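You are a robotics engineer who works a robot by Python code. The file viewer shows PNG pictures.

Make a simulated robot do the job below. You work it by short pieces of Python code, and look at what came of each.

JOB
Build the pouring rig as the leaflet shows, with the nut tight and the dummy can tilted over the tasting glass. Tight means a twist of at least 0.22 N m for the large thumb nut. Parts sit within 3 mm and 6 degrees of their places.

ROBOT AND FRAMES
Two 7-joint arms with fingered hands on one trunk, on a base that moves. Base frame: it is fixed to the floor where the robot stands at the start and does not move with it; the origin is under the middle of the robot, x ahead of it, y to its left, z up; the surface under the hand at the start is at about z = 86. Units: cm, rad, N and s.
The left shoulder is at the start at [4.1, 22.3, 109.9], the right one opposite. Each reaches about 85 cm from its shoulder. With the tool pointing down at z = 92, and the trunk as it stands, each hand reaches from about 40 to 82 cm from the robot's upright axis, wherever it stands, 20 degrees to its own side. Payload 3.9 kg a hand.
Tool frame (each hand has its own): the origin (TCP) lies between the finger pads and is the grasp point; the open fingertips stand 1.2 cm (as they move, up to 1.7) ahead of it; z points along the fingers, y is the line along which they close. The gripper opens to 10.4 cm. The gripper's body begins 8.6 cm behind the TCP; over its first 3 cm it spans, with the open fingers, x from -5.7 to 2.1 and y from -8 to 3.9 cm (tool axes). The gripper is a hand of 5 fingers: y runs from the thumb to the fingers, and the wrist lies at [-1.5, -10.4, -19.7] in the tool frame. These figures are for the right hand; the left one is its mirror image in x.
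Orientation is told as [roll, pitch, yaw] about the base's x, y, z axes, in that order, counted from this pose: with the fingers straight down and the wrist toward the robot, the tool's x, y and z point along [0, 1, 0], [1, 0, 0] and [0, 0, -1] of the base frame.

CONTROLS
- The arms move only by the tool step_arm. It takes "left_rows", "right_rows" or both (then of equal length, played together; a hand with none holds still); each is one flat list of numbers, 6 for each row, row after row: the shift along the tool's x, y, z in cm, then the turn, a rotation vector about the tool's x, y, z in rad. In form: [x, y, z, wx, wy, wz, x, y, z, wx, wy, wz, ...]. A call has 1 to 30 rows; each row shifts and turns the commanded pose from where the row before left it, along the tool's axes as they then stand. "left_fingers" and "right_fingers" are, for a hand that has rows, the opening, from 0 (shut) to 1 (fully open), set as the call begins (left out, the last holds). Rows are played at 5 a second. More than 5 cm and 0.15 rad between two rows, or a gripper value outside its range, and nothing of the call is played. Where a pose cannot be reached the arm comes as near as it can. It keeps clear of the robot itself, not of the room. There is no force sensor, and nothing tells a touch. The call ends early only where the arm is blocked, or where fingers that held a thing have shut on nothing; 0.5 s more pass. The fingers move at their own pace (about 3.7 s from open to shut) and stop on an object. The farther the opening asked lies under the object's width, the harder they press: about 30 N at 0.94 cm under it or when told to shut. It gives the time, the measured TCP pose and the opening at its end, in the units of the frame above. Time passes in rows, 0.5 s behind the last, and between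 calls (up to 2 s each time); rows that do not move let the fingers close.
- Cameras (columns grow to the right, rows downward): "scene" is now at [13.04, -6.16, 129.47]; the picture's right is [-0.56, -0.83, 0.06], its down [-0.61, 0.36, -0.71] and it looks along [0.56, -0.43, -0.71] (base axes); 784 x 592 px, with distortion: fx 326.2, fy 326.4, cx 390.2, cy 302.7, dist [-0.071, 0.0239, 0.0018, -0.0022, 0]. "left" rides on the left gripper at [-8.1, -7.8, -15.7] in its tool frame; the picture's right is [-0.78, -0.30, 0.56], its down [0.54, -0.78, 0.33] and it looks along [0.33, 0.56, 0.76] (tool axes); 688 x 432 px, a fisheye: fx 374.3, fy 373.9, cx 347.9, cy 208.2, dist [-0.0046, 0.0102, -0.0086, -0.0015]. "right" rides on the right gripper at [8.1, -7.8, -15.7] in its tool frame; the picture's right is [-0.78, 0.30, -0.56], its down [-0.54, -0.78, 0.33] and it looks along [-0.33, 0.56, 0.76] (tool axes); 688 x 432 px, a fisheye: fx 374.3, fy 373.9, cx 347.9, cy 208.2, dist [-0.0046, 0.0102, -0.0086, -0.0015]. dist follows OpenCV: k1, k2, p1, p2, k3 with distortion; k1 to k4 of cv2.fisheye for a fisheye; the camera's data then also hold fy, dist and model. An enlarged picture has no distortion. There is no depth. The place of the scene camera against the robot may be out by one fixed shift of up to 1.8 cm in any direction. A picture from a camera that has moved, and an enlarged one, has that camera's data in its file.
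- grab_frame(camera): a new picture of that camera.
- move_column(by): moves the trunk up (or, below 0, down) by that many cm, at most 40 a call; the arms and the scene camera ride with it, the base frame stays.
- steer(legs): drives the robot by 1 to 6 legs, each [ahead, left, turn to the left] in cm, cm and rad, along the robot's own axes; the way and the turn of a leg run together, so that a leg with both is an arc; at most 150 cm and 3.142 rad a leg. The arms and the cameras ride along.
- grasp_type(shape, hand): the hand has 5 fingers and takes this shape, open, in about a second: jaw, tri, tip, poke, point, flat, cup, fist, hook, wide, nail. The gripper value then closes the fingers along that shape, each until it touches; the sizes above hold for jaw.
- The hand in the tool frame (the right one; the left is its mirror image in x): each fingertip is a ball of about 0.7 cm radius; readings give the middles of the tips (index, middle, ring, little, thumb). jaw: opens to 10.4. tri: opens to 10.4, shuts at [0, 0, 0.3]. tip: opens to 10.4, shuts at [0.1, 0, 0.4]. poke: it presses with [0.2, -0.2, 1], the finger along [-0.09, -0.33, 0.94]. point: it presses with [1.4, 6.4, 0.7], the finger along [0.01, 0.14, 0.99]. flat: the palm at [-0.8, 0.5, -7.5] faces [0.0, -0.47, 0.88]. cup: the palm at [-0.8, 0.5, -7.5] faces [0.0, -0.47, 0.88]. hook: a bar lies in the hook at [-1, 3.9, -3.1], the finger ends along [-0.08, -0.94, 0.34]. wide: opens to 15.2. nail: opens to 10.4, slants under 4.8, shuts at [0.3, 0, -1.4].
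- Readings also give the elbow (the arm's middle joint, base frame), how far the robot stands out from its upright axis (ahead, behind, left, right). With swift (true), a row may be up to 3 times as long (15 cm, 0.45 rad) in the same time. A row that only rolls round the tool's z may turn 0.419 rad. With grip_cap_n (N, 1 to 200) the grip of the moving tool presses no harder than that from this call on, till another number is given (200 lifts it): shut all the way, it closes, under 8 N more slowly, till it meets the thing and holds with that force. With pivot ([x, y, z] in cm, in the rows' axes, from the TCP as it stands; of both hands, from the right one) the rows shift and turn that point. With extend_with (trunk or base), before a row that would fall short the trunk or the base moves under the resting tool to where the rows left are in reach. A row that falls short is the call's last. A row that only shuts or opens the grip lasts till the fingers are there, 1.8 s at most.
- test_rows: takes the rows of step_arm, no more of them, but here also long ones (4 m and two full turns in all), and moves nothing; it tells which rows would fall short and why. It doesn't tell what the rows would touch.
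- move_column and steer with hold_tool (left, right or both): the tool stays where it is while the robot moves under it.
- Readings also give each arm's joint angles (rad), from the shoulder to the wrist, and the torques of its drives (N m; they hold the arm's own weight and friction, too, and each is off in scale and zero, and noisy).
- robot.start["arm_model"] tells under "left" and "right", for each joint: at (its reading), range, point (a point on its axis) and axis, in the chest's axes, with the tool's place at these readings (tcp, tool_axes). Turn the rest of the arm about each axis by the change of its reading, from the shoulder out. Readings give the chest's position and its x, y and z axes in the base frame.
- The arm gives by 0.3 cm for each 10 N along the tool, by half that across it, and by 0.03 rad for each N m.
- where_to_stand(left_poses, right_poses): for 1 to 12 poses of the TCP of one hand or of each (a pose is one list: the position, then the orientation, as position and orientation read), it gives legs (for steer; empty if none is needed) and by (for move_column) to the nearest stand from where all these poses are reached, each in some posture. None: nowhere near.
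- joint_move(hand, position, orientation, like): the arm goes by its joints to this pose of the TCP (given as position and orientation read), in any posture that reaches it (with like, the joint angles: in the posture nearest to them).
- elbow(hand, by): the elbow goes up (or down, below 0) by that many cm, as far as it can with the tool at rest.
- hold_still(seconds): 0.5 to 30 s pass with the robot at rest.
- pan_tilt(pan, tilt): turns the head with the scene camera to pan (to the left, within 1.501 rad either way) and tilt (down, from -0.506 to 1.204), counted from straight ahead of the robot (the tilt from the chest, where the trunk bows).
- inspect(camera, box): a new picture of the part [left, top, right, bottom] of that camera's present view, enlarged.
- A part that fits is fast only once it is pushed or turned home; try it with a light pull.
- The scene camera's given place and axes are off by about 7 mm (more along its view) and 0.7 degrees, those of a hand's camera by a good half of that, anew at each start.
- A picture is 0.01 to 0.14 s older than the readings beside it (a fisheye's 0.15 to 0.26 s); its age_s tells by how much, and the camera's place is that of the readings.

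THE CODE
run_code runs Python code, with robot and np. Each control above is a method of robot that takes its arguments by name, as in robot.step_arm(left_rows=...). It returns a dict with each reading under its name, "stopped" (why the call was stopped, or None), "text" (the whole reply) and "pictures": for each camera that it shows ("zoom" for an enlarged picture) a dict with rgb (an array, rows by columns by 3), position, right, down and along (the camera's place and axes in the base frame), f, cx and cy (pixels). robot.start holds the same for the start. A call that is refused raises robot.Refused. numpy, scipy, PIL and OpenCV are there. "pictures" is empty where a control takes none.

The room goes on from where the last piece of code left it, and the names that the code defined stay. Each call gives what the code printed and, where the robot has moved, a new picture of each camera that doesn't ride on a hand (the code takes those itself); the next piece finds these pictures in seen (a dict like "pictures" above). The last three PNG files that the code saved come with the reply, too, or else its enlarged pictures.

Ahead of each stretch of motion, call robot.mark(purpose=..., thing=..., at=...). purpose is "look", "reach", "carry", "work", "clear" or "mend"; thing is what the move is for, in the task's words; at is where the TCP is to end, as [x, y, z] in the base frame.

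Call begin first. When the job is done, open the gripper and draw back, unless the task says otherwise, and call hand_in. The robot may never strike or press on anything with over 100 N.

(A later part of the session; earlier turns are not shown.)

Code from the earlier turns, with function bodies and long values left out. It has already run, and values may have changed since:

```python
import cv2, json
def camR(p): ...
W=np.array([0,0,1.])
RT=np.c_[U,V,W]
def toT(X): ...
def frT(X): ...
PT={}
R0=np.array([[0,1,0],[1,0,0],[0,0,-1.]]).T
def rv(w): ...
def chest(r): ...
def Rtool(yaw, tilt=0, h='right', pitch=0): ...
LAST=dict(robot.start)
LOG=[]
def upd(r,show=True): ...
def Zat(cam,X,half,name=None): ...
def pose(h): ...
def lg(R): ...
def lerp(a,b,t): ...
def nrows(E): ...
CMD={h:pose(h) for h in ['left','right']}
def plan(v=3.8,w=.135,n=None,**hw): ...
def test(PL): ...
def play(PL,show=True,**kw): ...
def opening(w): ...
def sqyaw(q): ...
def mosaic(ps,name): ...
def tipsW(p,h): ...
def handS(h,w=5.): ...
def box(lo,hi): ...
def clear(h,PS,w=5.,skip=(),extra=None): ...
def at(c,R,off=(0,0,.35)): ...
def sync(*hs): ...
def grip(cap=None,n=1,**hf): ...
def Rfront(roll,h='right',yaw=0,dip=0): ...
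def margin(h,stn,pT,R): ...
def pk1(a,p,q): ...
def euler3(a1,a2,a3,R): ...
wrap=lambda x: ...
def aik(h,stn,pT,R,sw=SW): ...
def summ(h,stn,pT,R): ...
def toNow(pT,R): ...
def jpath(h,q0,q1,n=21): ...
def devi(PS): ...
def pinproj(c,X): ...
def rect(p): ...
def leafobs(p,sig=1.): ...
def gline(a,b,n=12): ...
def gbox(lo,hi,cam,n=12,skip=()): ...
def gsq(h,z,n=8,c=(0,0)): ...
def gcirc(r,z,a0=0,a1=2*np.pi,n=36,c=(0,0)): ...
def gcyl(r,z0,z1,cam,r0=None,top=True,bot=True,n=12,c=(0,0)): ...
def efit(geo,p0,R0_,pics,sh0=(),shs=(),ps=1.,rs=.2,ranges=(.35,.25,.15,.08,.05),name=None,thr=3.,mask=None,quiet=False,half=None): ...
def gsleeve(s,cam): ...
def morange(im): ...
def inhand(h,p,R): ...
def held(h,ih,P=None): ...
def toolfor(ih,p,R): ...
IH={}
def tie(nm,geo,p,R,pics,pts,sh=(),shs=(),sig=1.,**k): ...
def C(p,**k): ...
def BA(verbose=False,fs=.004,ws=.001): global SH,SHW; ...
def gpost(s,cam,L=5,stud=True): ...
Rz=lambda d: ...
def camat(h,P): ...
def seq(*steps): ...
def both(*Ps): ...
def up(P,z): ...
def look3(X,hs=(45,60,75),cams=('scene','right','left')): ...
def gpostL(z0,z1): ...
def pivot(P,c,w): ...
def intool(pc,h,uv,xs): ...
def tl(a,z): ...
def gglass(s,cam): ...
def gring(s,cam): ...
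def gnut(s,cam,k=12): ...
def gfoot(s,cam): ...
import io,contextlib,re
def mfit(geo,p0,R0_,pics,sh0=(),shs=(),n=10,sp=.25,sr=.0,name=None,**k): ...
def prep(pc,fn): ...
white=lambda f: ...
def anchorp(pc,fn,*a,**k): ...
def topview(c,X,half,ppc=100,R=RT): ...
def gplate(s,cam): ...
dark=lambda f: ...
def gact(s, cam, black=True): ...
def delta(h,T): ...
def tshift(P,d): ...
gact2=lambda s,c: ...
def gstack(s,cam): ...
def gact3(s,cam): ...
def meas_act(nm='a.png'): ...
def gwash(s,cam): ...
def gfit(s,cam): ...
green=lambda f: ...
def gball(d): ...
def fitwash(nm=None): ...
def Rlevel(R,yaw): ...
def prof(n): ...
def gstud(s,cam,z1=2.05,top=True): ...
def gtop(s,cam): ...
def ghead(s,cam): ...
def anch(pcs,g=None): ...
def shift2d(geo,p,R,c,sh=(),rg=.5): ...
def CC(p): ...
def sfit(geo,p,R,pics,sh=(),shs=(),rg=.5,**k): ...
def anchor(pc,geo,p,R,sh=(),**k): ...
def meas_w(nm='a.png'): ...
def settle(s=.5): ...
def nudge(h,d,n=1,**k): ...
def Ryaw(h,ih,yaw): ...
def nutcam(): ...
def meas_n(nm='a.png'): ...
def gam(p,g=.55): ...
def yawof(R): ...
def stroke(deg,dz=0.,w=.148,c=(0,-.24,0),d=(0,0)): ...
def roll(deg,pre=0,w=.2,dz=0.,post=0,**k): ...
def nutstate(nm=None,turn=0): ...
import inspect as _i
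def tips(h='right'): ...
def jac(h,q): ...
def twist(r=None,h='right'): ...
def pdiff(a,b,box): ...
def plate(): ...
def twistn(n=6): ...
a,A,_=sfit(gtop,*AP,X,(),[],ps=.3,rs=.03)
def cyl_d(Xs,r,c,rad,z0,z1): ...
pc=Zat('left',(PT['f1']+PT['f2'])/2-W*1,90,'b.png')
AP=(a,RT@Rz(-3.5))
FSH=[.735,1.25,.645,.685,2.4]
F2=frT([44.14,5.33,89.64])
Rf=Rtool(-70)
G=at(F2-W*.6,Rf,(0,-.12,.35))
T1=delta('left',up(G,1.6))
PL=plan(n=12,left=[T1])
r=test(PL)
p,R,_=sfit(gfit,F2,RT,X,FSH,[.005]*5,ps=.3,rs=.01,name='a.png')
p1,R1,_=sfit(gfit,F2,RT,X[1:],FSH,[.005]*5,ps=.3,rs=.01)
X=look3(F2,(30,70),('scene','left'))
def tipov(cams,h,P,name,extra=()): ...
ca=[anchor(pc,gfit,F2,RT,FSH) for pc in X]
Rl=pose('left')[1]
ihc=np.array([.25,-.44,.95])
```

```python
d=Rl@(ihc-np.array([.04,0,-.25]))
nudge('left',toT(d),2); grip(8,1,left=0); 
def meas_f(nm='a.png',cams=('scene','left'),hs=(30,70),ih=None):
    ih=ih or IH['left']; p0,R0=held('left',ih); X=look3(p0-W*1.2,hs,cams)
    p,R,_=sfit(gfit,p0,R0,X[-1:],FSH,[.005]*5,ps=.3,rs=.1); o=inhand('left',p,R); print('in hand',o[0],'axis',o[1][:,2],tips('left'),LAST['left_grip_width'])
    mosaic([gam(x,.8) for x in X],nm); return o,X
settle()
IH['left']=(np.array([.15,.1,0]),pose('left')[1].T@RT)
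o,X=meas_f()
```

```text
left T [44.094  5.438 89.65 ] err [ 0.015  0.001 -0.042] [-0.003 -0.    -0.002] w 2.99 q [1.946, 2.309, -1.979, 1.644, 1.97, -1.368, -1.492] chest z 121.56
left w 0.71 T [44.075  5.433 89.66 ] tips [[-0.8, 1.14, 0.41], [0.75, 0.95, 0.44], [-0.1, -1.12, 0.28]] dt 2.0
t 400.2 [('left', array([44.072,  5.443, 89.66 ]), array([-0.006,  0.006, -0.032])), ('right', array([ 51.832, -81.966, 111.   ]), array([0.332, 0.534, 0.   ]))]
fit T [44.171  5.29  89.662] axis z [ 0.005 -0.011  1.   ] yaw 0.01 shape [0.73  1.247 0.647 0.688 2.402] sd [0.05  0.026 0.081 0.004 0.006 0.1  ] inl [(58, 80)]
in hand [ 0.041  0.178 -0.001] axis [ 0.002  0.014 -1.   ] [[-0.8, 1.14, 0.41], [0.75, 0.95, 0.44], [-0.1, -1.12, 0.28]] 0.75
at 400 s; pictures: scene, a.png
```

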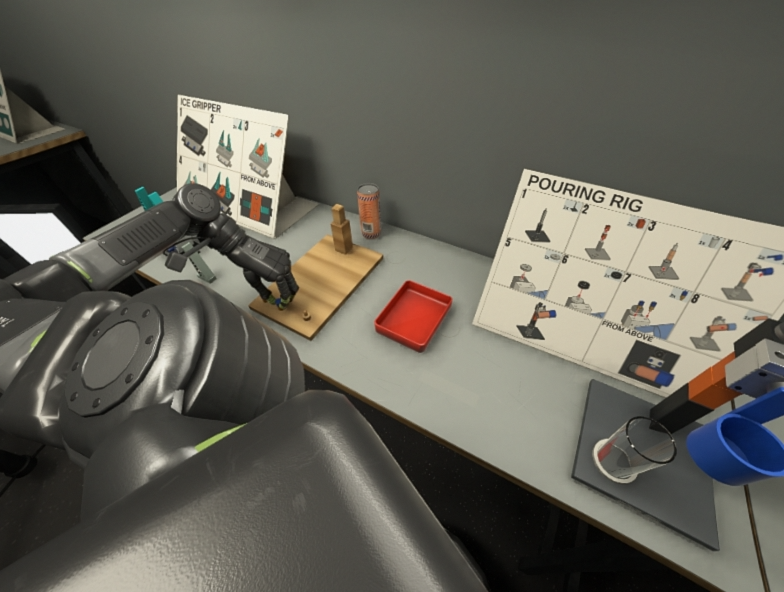

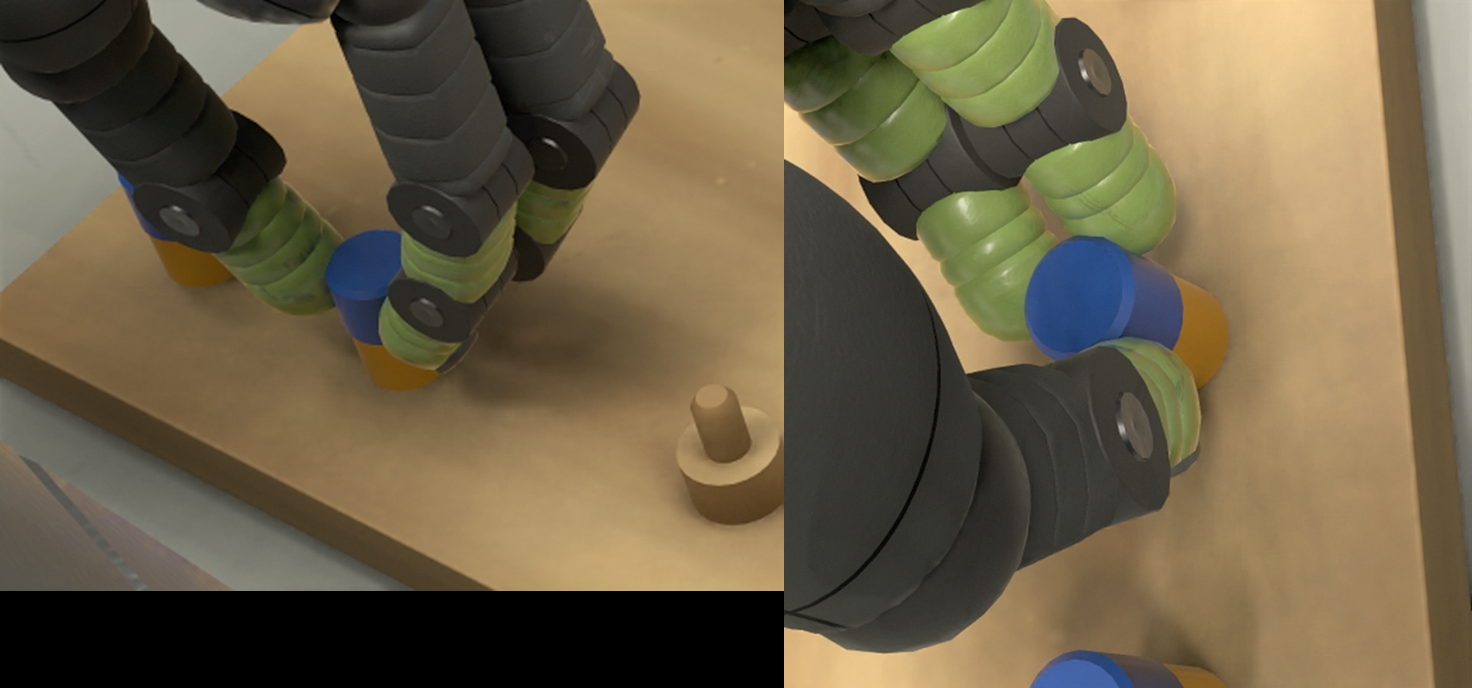

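```python
IH['left']=o
HL=AP[0]+AP[1]@np.array([-3.743,1.91,0]); HR=AP[0]+AP[1]@np.array([-3.743,-1.91,0]); print(toT(HL),toT(HR))
robot.mark(purpose='carry',thing='first fitting',at=(HL+W*2.2).tolist())
P=CMD['left']; play({'left':[up(P,z) for z in (.25,.6,1.1,1.7,2.3,2.7,2.7)]})
o,X=meas_f()
```

```text
[ 50.564 -62.709 110.868] [ 50.331 -66.522 110.868]
left T [43.842  5.455 92.45 ] err [-0.237  0.018  0.058] [-0.003 -0.    -0.002] w 0.77 q [1.908, 2.316, -1.892, 1.681, 1.991, -1.41, -1.452] chest z 121.56
fit T [43.882  5.273 92.377] axis z [ 0.011 -0.034  0.999] yaw 0.05 shape [0.731 1.247 0.647 0.687 2.402] sd [0.05  0.026 0.081 0.004 0.006 0.1  ] inl [(51, 80)]
in hand [-0.025  0.185  0.074] axis [-0.     0.038 -0.999] [[-0.8, 1.14, 0.41], [0.75, 0.95, 0.44], [-0.1, -1.12, 0.28]] 0.77
at 402 s; pictures: scene, a.png
```

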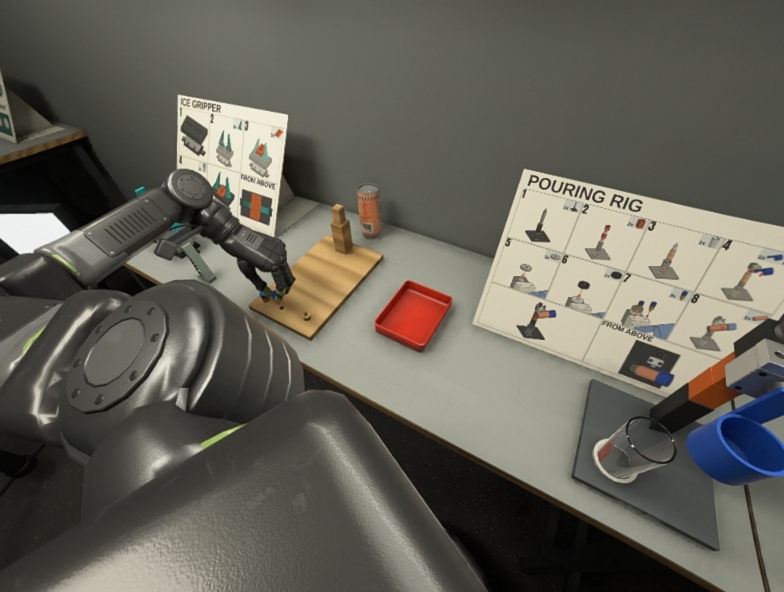

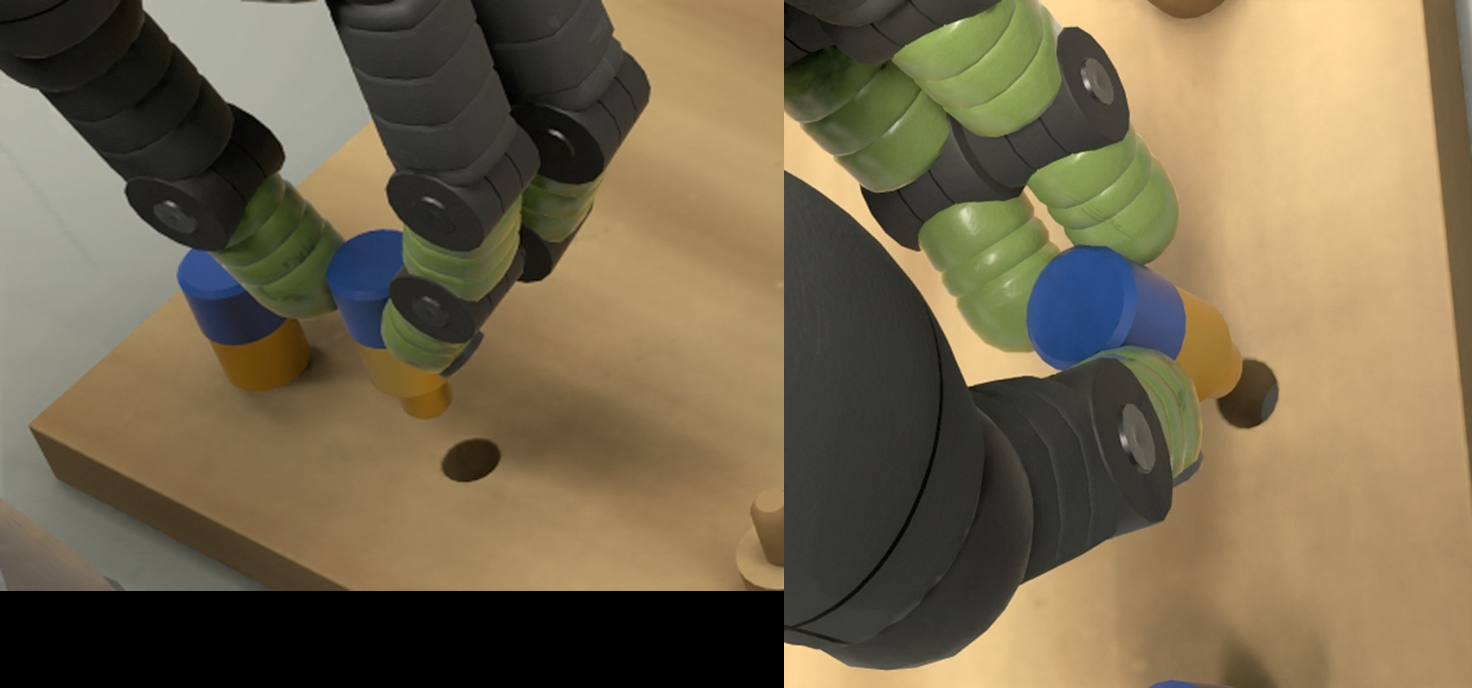

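```python
IH['left']=(o[0]-np.array([.12,.11,.25]),o[1])
def fitpose(top,yaw,ih):
    A=Rtool(yaw); z=A@ih[1][:,2]; A=rv(np.cross(z,W))@A; return (top-A@ih[0],A)
T2=fitpose(HL+W*4.6,-100,IH['left']); off=pose('left')[0]-CMD['left'][0]
P=CMD['left']
PL=plan(left=[(P[0]+frT([1,-2,5]),Rtool(-75),4),(frT([51,-40,116]),Rtool(-92),10),(T2[0]+frT([0,3,1.2]),T2[1],2),T2]); PL['left']+=[T2]*2
ex=np.array([[0,0,z,.75] for z in (0,1,2,2.8)])
clear('left',PL['left'],1.,skip=('f2',),extra=ex); r=test(PL); assert 'every row is in reach' in r['text']
upd(robot.pan_tilt(pan=-.15,tilt=.7),False)
play(PL)
X=look3(HL+W*1.5,(38,70,70)); mosaic([gam(x,.8) for x in X[:2]],'a.png'); mosaic([gam(x,.8) for x in X[2:]],'b.png')
```

```text
left clear {'table': (4.71, 0, [0.0, 0.0, 2.8]), 'post': (2.56, 21, [0.0, 0.0, 2.8]), 'stud': (2.55, 21, [0.9, 1.2, 0.4]), 'board': (3.12, 0, [0.0, 0.0, 2.8]), 'head': (0.84, 21, [0.0, 0.0, 2.8]), 'f1': (3.67, 0, [0.0, 0.0, 2.8])}
24 every row is in reach
left fingertips at the last pose, as now bent (base frame): [[31.8, -74.0, 114.9], [33.4, -74.5, 114.9], [35.6, -73.7, 121.8], [36.7, -74.2, 122.3], [33.4, -72.2, 115.0]]
left T [ 50.524 -62.362 115.3  ] err [-0.194  0.305  0.011] [ 0.001 -0.004 -0.004] w 0.68 q [1.868, 0.497, -1.545, 1.581, 1.965, -1.056, -0.234] chest z 121.34
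at 409 s; pictures: scene, a.png, b.png
```

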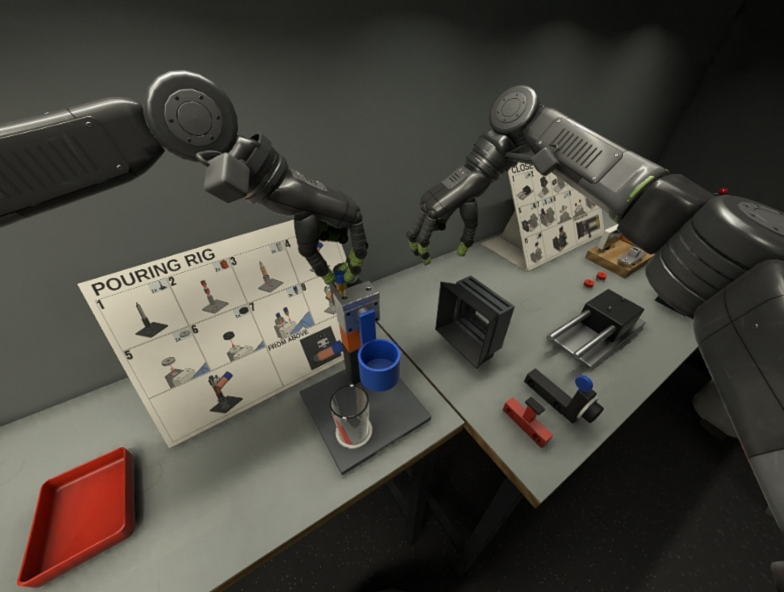

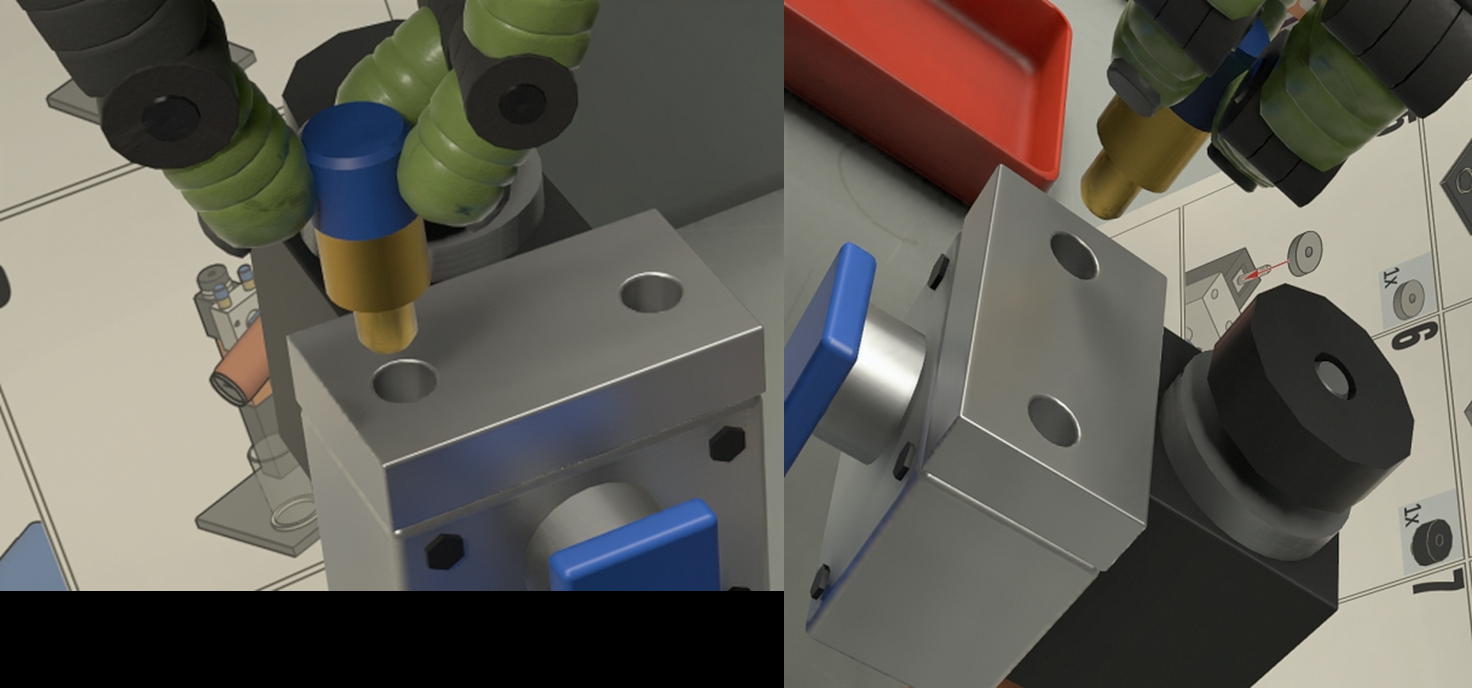

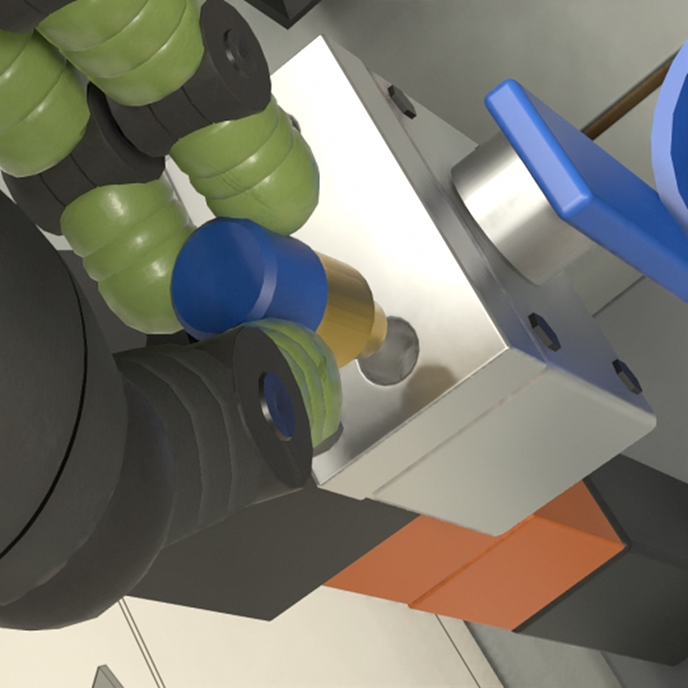

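```python
def gfit2(s,cam): return gfit(s,cam)+gcyl(s[5],-s[6],-s[4]-.45,cam,top=False,n=3)
FS2=[.735,1.25,.645,.685,2.4,.39,3.25]
def meas_h(H,nm='a.png',free=False,guess=None):
    X=look3(H+W*1.5,(38,70))
    with contextlib.redirect_stdout(io.StringIO()) as f: ca=[anchor(pc,gtop,*AP) for pc in X]
    print(re.findall(r'fit T \[.*?\]|inl .*',f.getvalue()))
    p,R,s=sfit(gfit2,*(guess or held('left',IH['left'])),ca,FS2,[.02,.05,.02,.02,.05,.03,.1] if free else [.002]*7,rs=.06,thr=2,name=nm)
    print('top off',toT(p-H),'tip off',toT(p-3.45*R[:,2]-H),'in hand',inhand('left',p,R)[0],inhand('left',p,R)[1][:,2],'tq',LAST['left_joint torques']); return p,R,s
p,R,s=meas_h(HL,free=True)
```

```text
['fit T [ 54.255 -64.862 110.823]', 'inl [(77, 80)]', 'fit T [ 54.119 -64.765 110.889]', 'inl [(80, 80)]']
fit T [ 50.6   -62.464 115.172] axis z [0.05  0.015 0.999] yaw -30.13 shape [0.692 1.263 0.654 0.702 2.413 0.399 3.292] sd [0.006 0.004 0.005 0.002 0.003 0.06 ] inl [(87, 104), (42, 104)]
top off [0.035 0.245 4.304] tip off [-0.139  0.192  0.859] in hand [0.092 0.082 0.131] [ 0.05   0.012 -0.999] tq [15.48, 1.01, 8.26, -3.27, 0.36, 0.91, -0.11]
at 409 s; pictures: a.png
```

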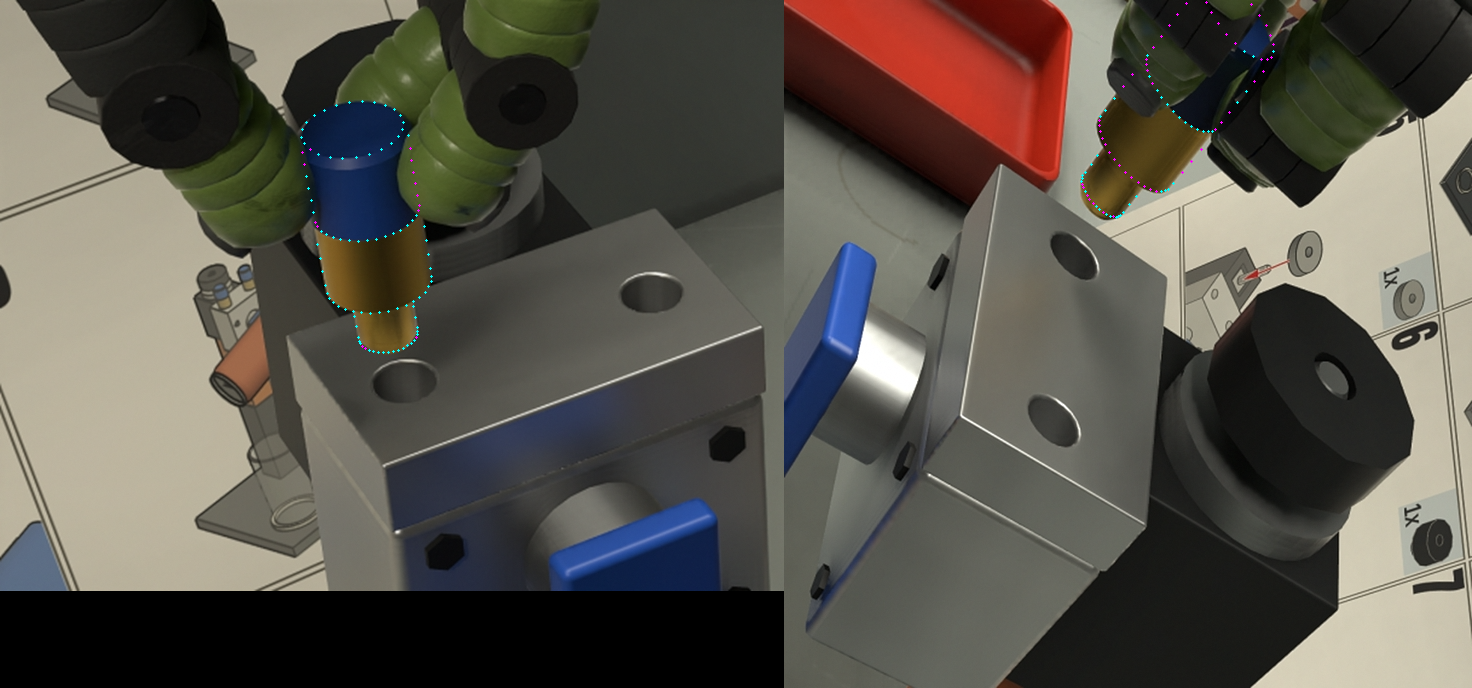

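```python
FS2=[.72,1.255,.65,.695,2.41,.398,3.29]
def align_h(p,R,H,z,n=2,lev=1.,L=3.45):
    tip=p-L*R[:,2]; Q=rv(lev*np.cross(R[:,2],W)); a,A=pose('left'); T=delta('left',(H+W*z+Q@(a-tip),Q@A))
    IH['left']=inhand('left',p,R); play({'left':[lerp(CMD['left'],T,(i+1)/n) for i in range(n)]+[T]*2})
align_h(p,R,HL,.25); p,R,s=meas_h(HL)
```

```text
left T [ 50.452 -62.598 114.66 ] err [-0.225  0.316 -0.023] [-0.002  0.001 -0.002] w 0.68 q [1.892, 0.483, -1.587, 1.604, 1.929, -1.028, -0.213] chest z 121.39
['fit T [ 54.242 -64.861 110.828]', 'inl [(72, 80)]', 'fit T [ 54.16  -64.794 110.861]', 'inl [(75, 80)]']
fit T [ 50.428 -62.728 114.631] axis z [0.007 0.004 1.   ] yaw -30.03 shape [0.719 1.253 0.651 0.696 2.411 0.397 3.29 ] sd [0.006 0.004 0.003 0.002 0.002 0.06 ] inl [(85, 104), (54, 104)]
top off [-0.136 -0.019  3.762] tip off [-0.159 -0.033  0.312] in hand [-0.001  0.132  0.031] [ 0.052  0.011 -0.999] tq [15.35, 0.55, 8.22, -3.4, 0.3, 0.97, -0.11]
at 410 s; pictures: scene, a.png
```

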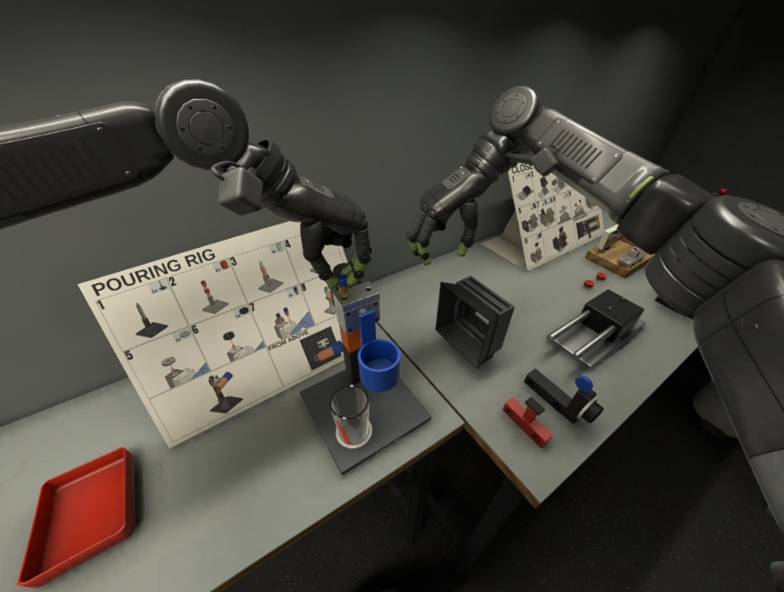

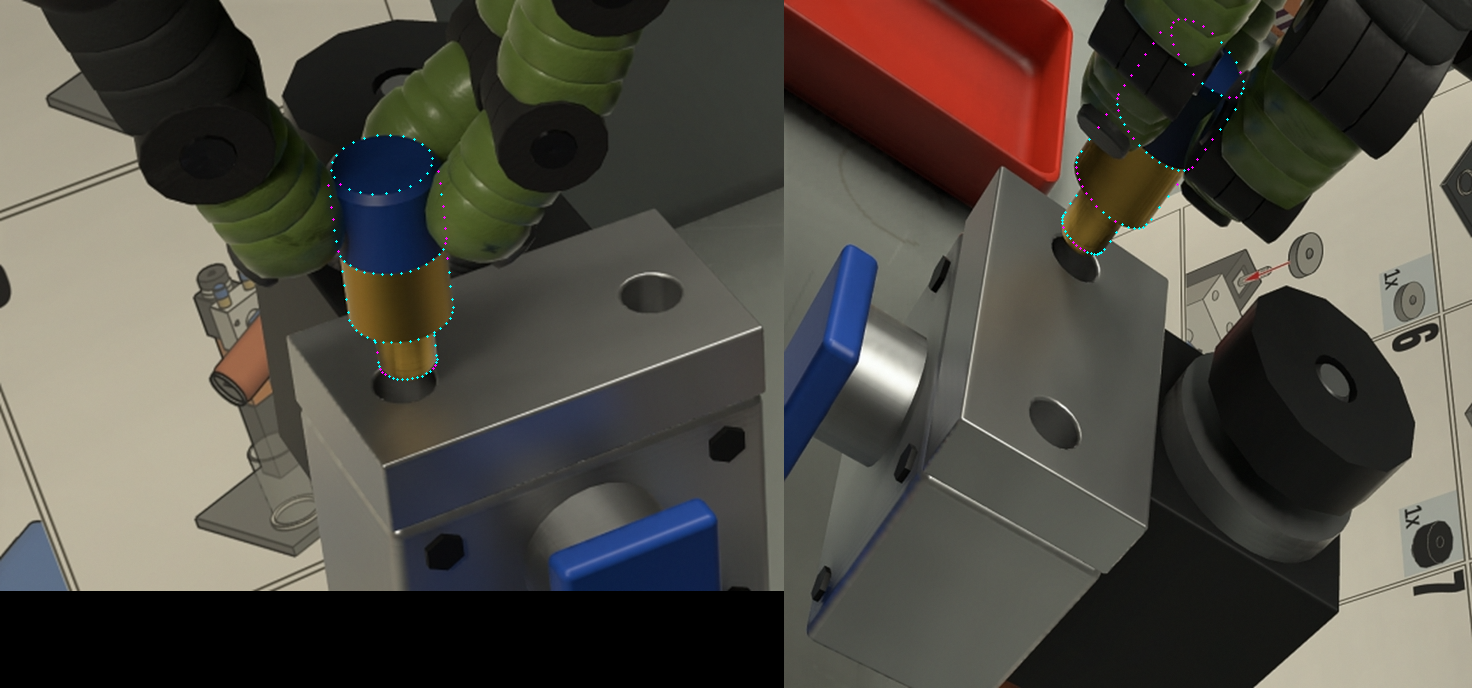

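```python
align_h(p,R,HL,.03,n=1,lev=0); p,R,s=meas_h(HL)
```

```text
left T [ 50.625 -62.749 114.35 ] err [-0.211  0.132 -0.051] [-0.002  0.001 -0.002] w 0.68 q [1.885, 0.485, -1.588, 1.604, 1.925, -1.025, -0.215] chest z 121.39
['fit T [ 54.24  -64.861 110.833]', 'inl [(69, 80)]', 'fit T [ 54.153 -64.795 110.871]', 'inl [(70, 80)]']
fit T [ 50.527 -62.749 114.278] axis z [0.003 0.005 1.   ] yaw -30.04 shape [0.719 1.253 0.651 0.696 2.411 0.398 3.29 ] sd [0.005 0.004 0.003 0.002 0.002 0.06 ] inl [(85, 104), (46, 104)]
top off [-0.037 -0.04   3.41 ] tip off [-0.046 -0.057 -0.04 ] in hand [-0.1    0.016  0.068] [ 0.048  0.011 -0.999] tq [15.66, 0.48, 8.01, -3.03, 0.29, 0.95, -0.07]
at 411 s; pictures: scene, a.png
```

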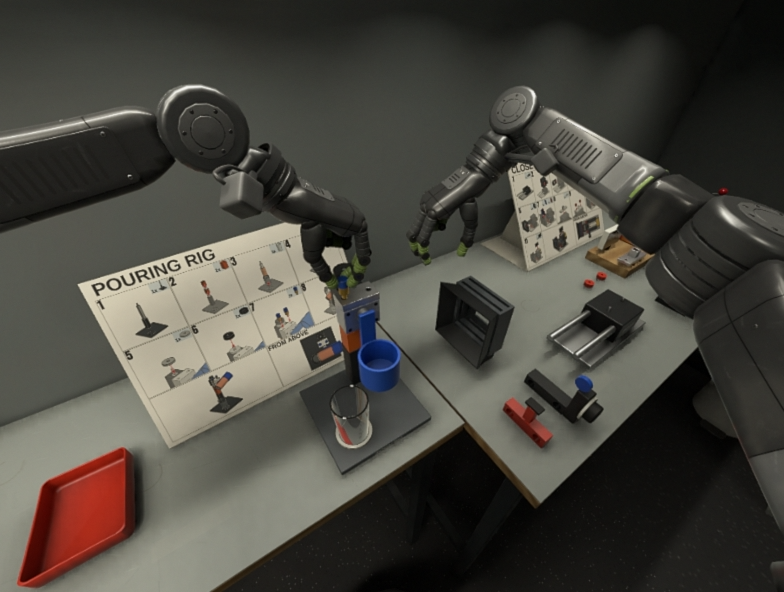

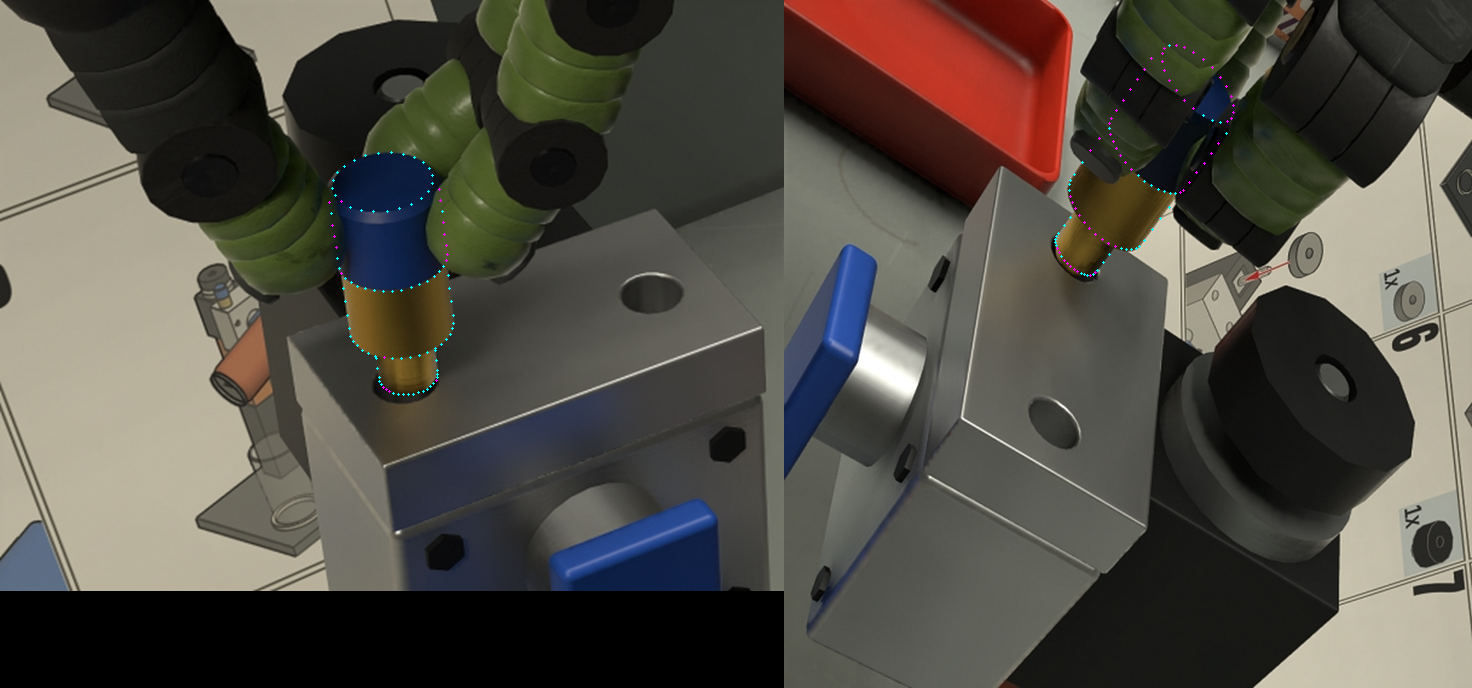

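```python
IH['left']=inhand('left',p,R); P=tshift(CMD['left'],[0,0,0]); P=(P[0]+frT([.04,.05,0]),P[1])
play({'left':[up(P,z) for z in (-.1,-.35,-.65,-.95,-.95,-.95)]}); p,R,s=meas_h(HL); print(tips('left'))
```

```text
left T [ 50.651 -62.649 113.47 ] err [-0.225  0.182  0.019] [-0.002  0.001 -0.002] w 0.69 q [1.869, 0.489, -1.592, 1.607, 1.913, -1.012, -0.218] chest z 121.39
['fit T [ 54.245 -64.866 110.854]', 'inl [(54, 80)]', 'fit T [ 54.136 -64.789 110.871]', 'inl [(63, 80)]']
fit T [ 50.67  -62.749 113.442] axis z [ 0.04  -0.004  0.999] yaw -30.05 shape [0.718 1.253 0.65  0.697 2.411 0.398 3.29 ] sd [0.006 0.004 0.003 0.003 0.003 0.06 ] inl [(64, 104), (48, 104)]
top off [ 0.106 -0.041  2.573] tip off [-0.033 -0.027 -0.874] in hand [0.035 0.095 0.031] [ 0.086  0.013 -0.996] tq [14.98, 1.73, 7.67, -3.25, 0.03, 0.9, -0.17]
[[-0.77, 1.1, 0.26], [0.89, 0.75, 0.39], [0.04, -1.17, 0.24]]
at 412 s; pictures: scene, a.png
```

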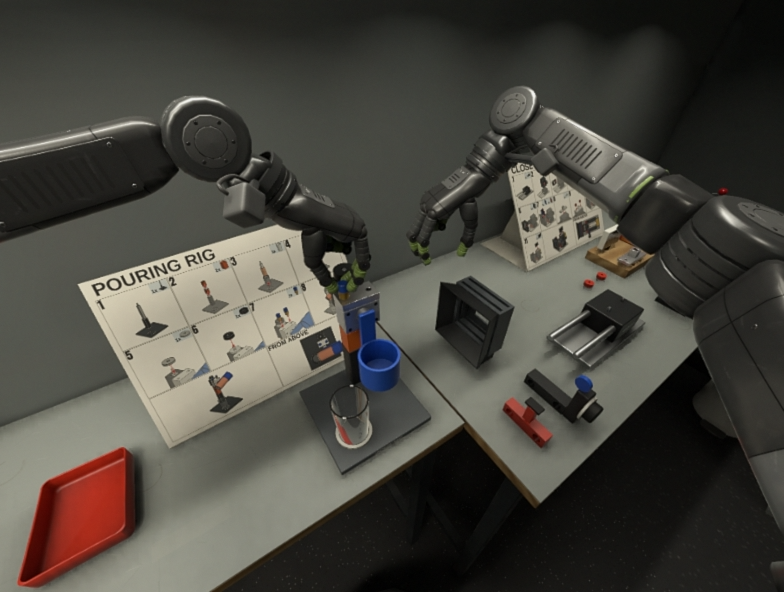

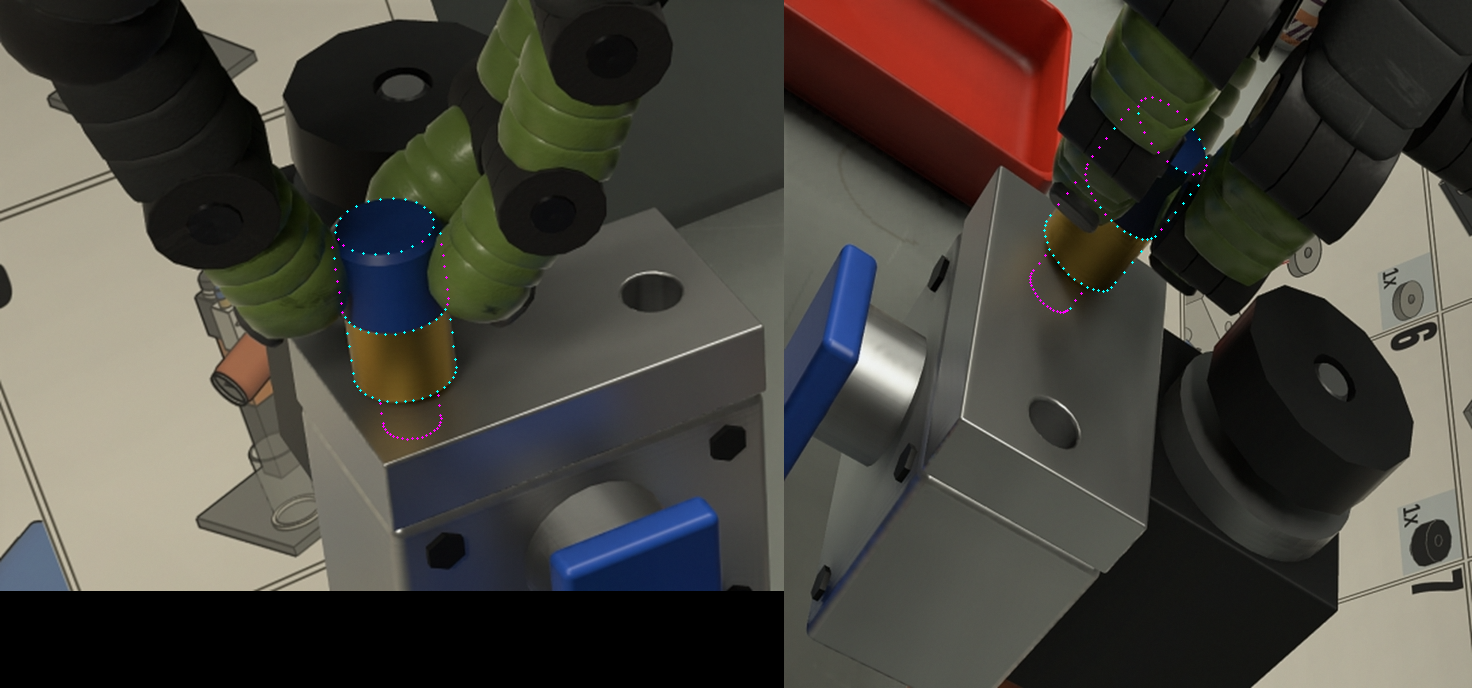

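```python
robot.mark(purpose='work',thing='first fitting',at=(HL+W*2.2).tolist())
IH['left']=inhand('left',p,R); P=(CMD['left'][0]+frT([-.08,.03,0]),CMD['left'][1])
play({'left':[up(P,z) for z in (-.05,-.2,-.4,-.58,-.58,-.58)]},left_fingers=0,grip_cap_n=14); p,R,s=meas_h(HL,guess=(HL+W*2.43,RT)); print(tips('left'))
def force(r,r0,h='left'):
    J=jac(h,r[h+'_joint angles']); dt=np.array(r[h+'_joint torques'])-np.array(r0[h+'_joint torques']); w=1/np.array([.6,.6,.4,.4,.1,.1,.06])
    F=np.linalg.lstsq(J[:,:3]*w[:,None],dt*w,rcond=None)[0]; return toT(pose(h)[1]@F).round(1)
R0=LOG[-4]; print([force(r,R0) for r in LOG[-3:]])
```

```text
left T [ 50.598 -62.684 113.28 ] err [-0.198  0.117  0.409] [-0.005 -0.    -0.   ] w 0.72 q [1.864, 0.489, -1.593, 1.614, 1.904, -1.005, -0.213] chest z 121.43
['fit T [ 54.239 -64.875 110.853]', 'inl [(49, 80)]', 'fit T [ 54.133 -64.871 110.889]', 'inl [(59, 80)]']
fit T [ 50.552 -62.725 113.31 ] axis z [ 0.007 -0.004  1.   ] yaw 0.00 shape [0.719 1.253 0.65  0.697 2.411 0.398 3.29 ] sd [0.005 0.004 0.003 0.003 0.003 0.06 ] inl [(68, 104), (43, 104)]
top off [-0.012 -0.016  2.442] tip off [-0.037 -0.004 -1.008] in hand [-0.036  0.049 -0.031] [ 0.056  0.021 -0.998] tq [12.3, -0.16, 5.12, -2.63, -0.04, 0.54, -0.16]
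[[-0.86, 1.06, 0.31], [0.76, 0.72, 0.31], [0.04, -1.17, 0.24]]
Traceback (most recent call last):
  File "code127", line 7, in <module>
    R0=LOG[-4]; print([force(r,R0) for r in LOG[-3:]])
                       ~~~~~^^^^^^
  File "code127", line 6, in force
    F=np.linalg.lstsq(J[:,:3]*w[:,None],dt*w,rcond=None)[0]; return toT(pose(h)[1]@F).round(1)
                                                                        ~~~~^^^
  File "code17", line 3, in pose
    def pose(h): return np.array(LAST[h+'_position'],float),rpy2R(LAST[h+'_orientation'])
                                                            ~~~~~^^^^^^^^^^^^^^^^^^^^^^^^
  File "code11", line 12, in rpy2R
    def rpy2R(o): return Rot.from_euler('xyz',o).as_matrix()@R0
                         ~~~~~~~~~~~~~~~~~~~~~~~~~~~~~~~~~~~^~~
ValueError: matmul: Input operand 1 does not have enough dimensions (has 0, gufunc core with signature (n?,k),(k,m?)->(n?,m?) requires 1)
at 413 s; pictures: scene, a.png
```

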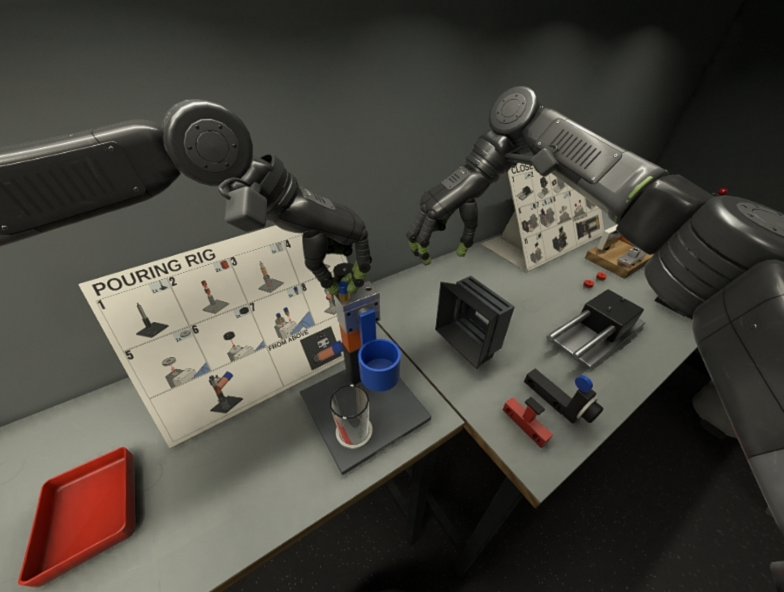

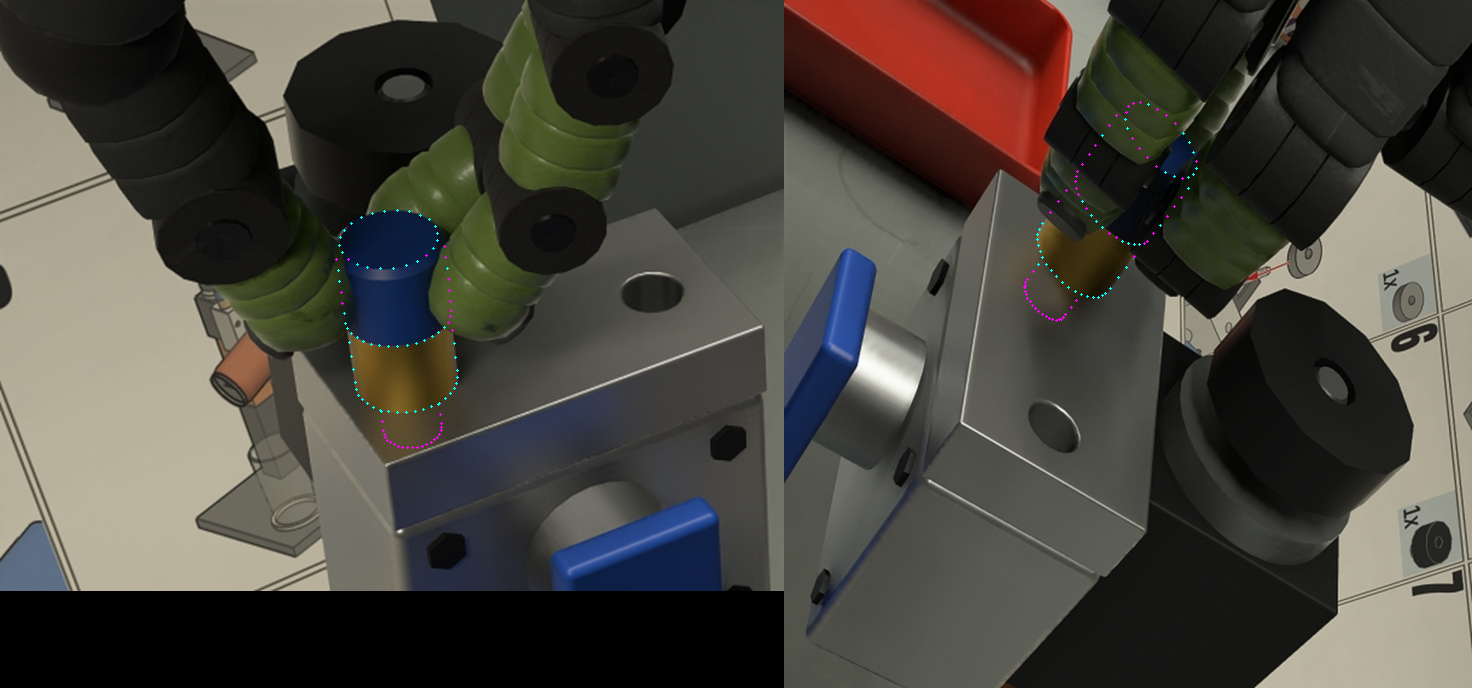

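```python
REF=R0; R0=np.array([[0,1,0],[1,0,0],[0,0,-1.]])
print(toT(lg(pose('left')[1]@CMD['left'][1].T)))
print([force(r,REF) for r in LOG[-3:]])
X=look3(HL+W*.6,(16,26)); mosaic([gam(x,.7) for x in X],'a.png')
```

```text
[-0.005 -0.    -0.   ]
[array([-0.2,  0. , -0.2]), array([ 1.2,  0.1, -0.9]), array([ 0.6, -1.9, -7.7])]
at 413 s; pictures: a.png
```

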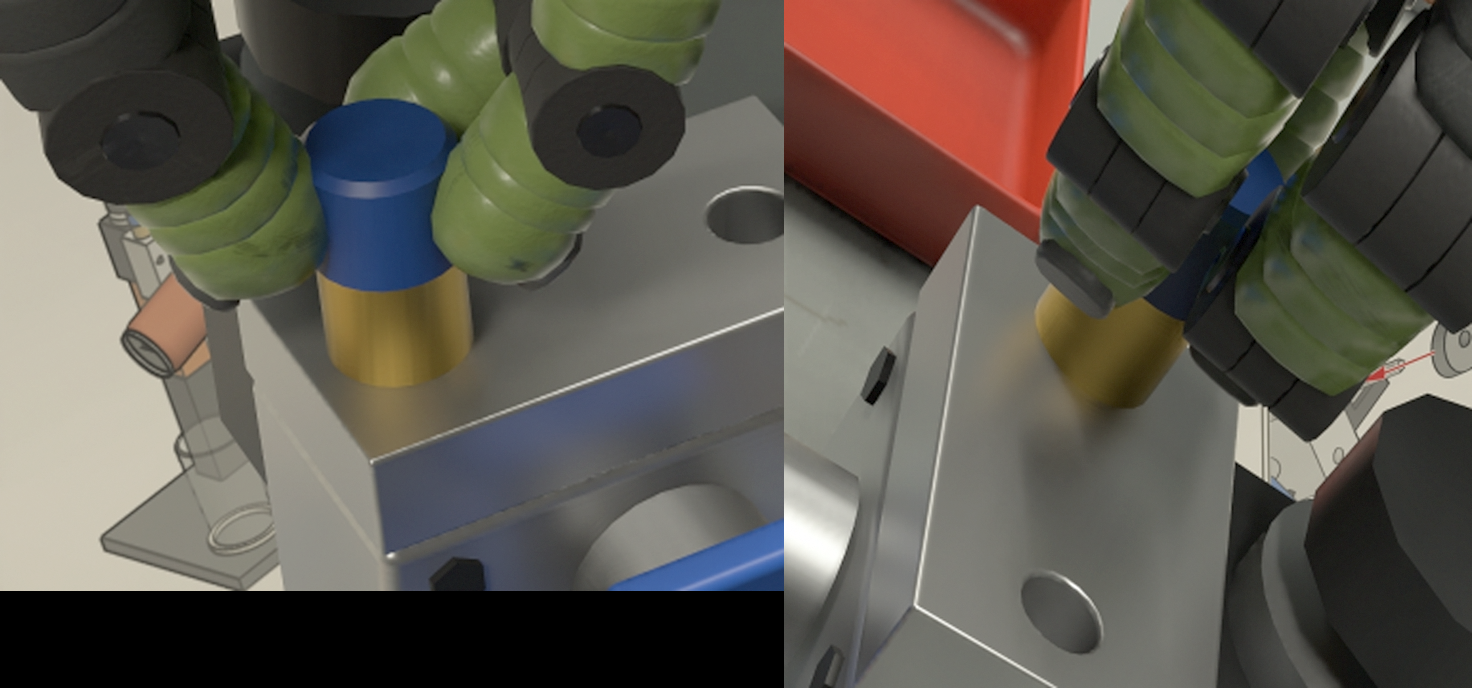

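```python
P=CMD['left']
play({'left':[up(P,z) for z in (-.2,-.35,-.35,-.35)]}); print(force(LAST,REF),tips('left')); p,R,s=meas_h(HL,'b.png',guess=(HL+W*2.43,RT))
e=pose('left')[0][2]-CMD['left'][0][2]; print(e)
P=CMD['left']; play({'left':[up(P,z) for z in (e*.4,e*.8,e+.05,e+.2,e+.2,e+.2)]}); print(force(LAST,REF),tips('left')); p,R,s=meas_h(HL,guess=(HL+W*2.5,RT))
```

```text
left T [ 50.61  -62.691 113.29 ] err [-0.186  0.11   0.769] [-0.008 -0.002 -0.   ] w 0.74 q [1.861, 0.492, -1.593, 1.62, 1.897, -0.998, -0.211] chest z 121.43
[ -1.1  -1.2 -13.1] [[-0.86, 1.06, 0.31], [0.76, 0.72, 0.31], [0.04, -1.17, 0.24]]
['fit T [ 54.23  -64.865 110.851]', 'inl [(51, 80)]', 'fit T [ 54.145 -64.808 110.852]', 'inl [(60, 80)]']
fit T [ 50.541 -62.722 113.318] axis z [ 0.004 -0.001  1.   ] yaw 0.02 shape [0.719 1.253 0.65  0.697 2.411 0.398 3.29 ] sd [0.005 0.004 0.003 0.003 0.003 0.06 ] inl [(63, 104), (47, 104)]
top off [-0.023 -0.013  2.45 ] tip off [-0.038 -0.008 -1.   ] in hand [-0.061  0.043 -0.03 ] [ 0.054  0.023 -0.998] tq [9.84, -0.56, 2.89, -1.03, 0.15, -0.15, -0.14]
0.7693904283836588
left T [ 50.578 -62.648 113.34 ] err [-0.218  0.153 -0.15 ] [ 0.001  0.001 -0.003] w 0.74 q [1.866, 0.49, -1.588, 1.62, 1.902, -1.012, -0.206] chest z 121.45
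[-2.2  0.6  3.3] [[-0.83, 1.05, 0.33], [0.9, 0.78, 0.28], [0.0, -1.1, 0.24]]
['fit T [ 54.235 -64.88  110.852]', 'inl [(49, 80)]', 'fit T [ 54.15 -64.82 110.86]', 'inl [(53, 80)]']
fit T [ 50.527 -62.719 113.324] axis z [ 0.001 -0.002  1.   ] yaw -0.02 shape [0.719 1.253 0.649 0.697 2.411 0.398 3.29 ] sd [0.005 0.004 0.003 0.003 0.003 0.06 ] inl [(66, 104), (46, 104)]
top off [-0.038 -0.01   2.455] tip off [-0.042 -0.005 -0.995] in hand [-0.039  0.079  0.015] [ 0.047  0.014 -0.999] tq [17.15, 0.84, 9.46, -1.97, 0.72, 1.23, 0.1]
at 416 s; pictures: scene, b.png, a.png
```

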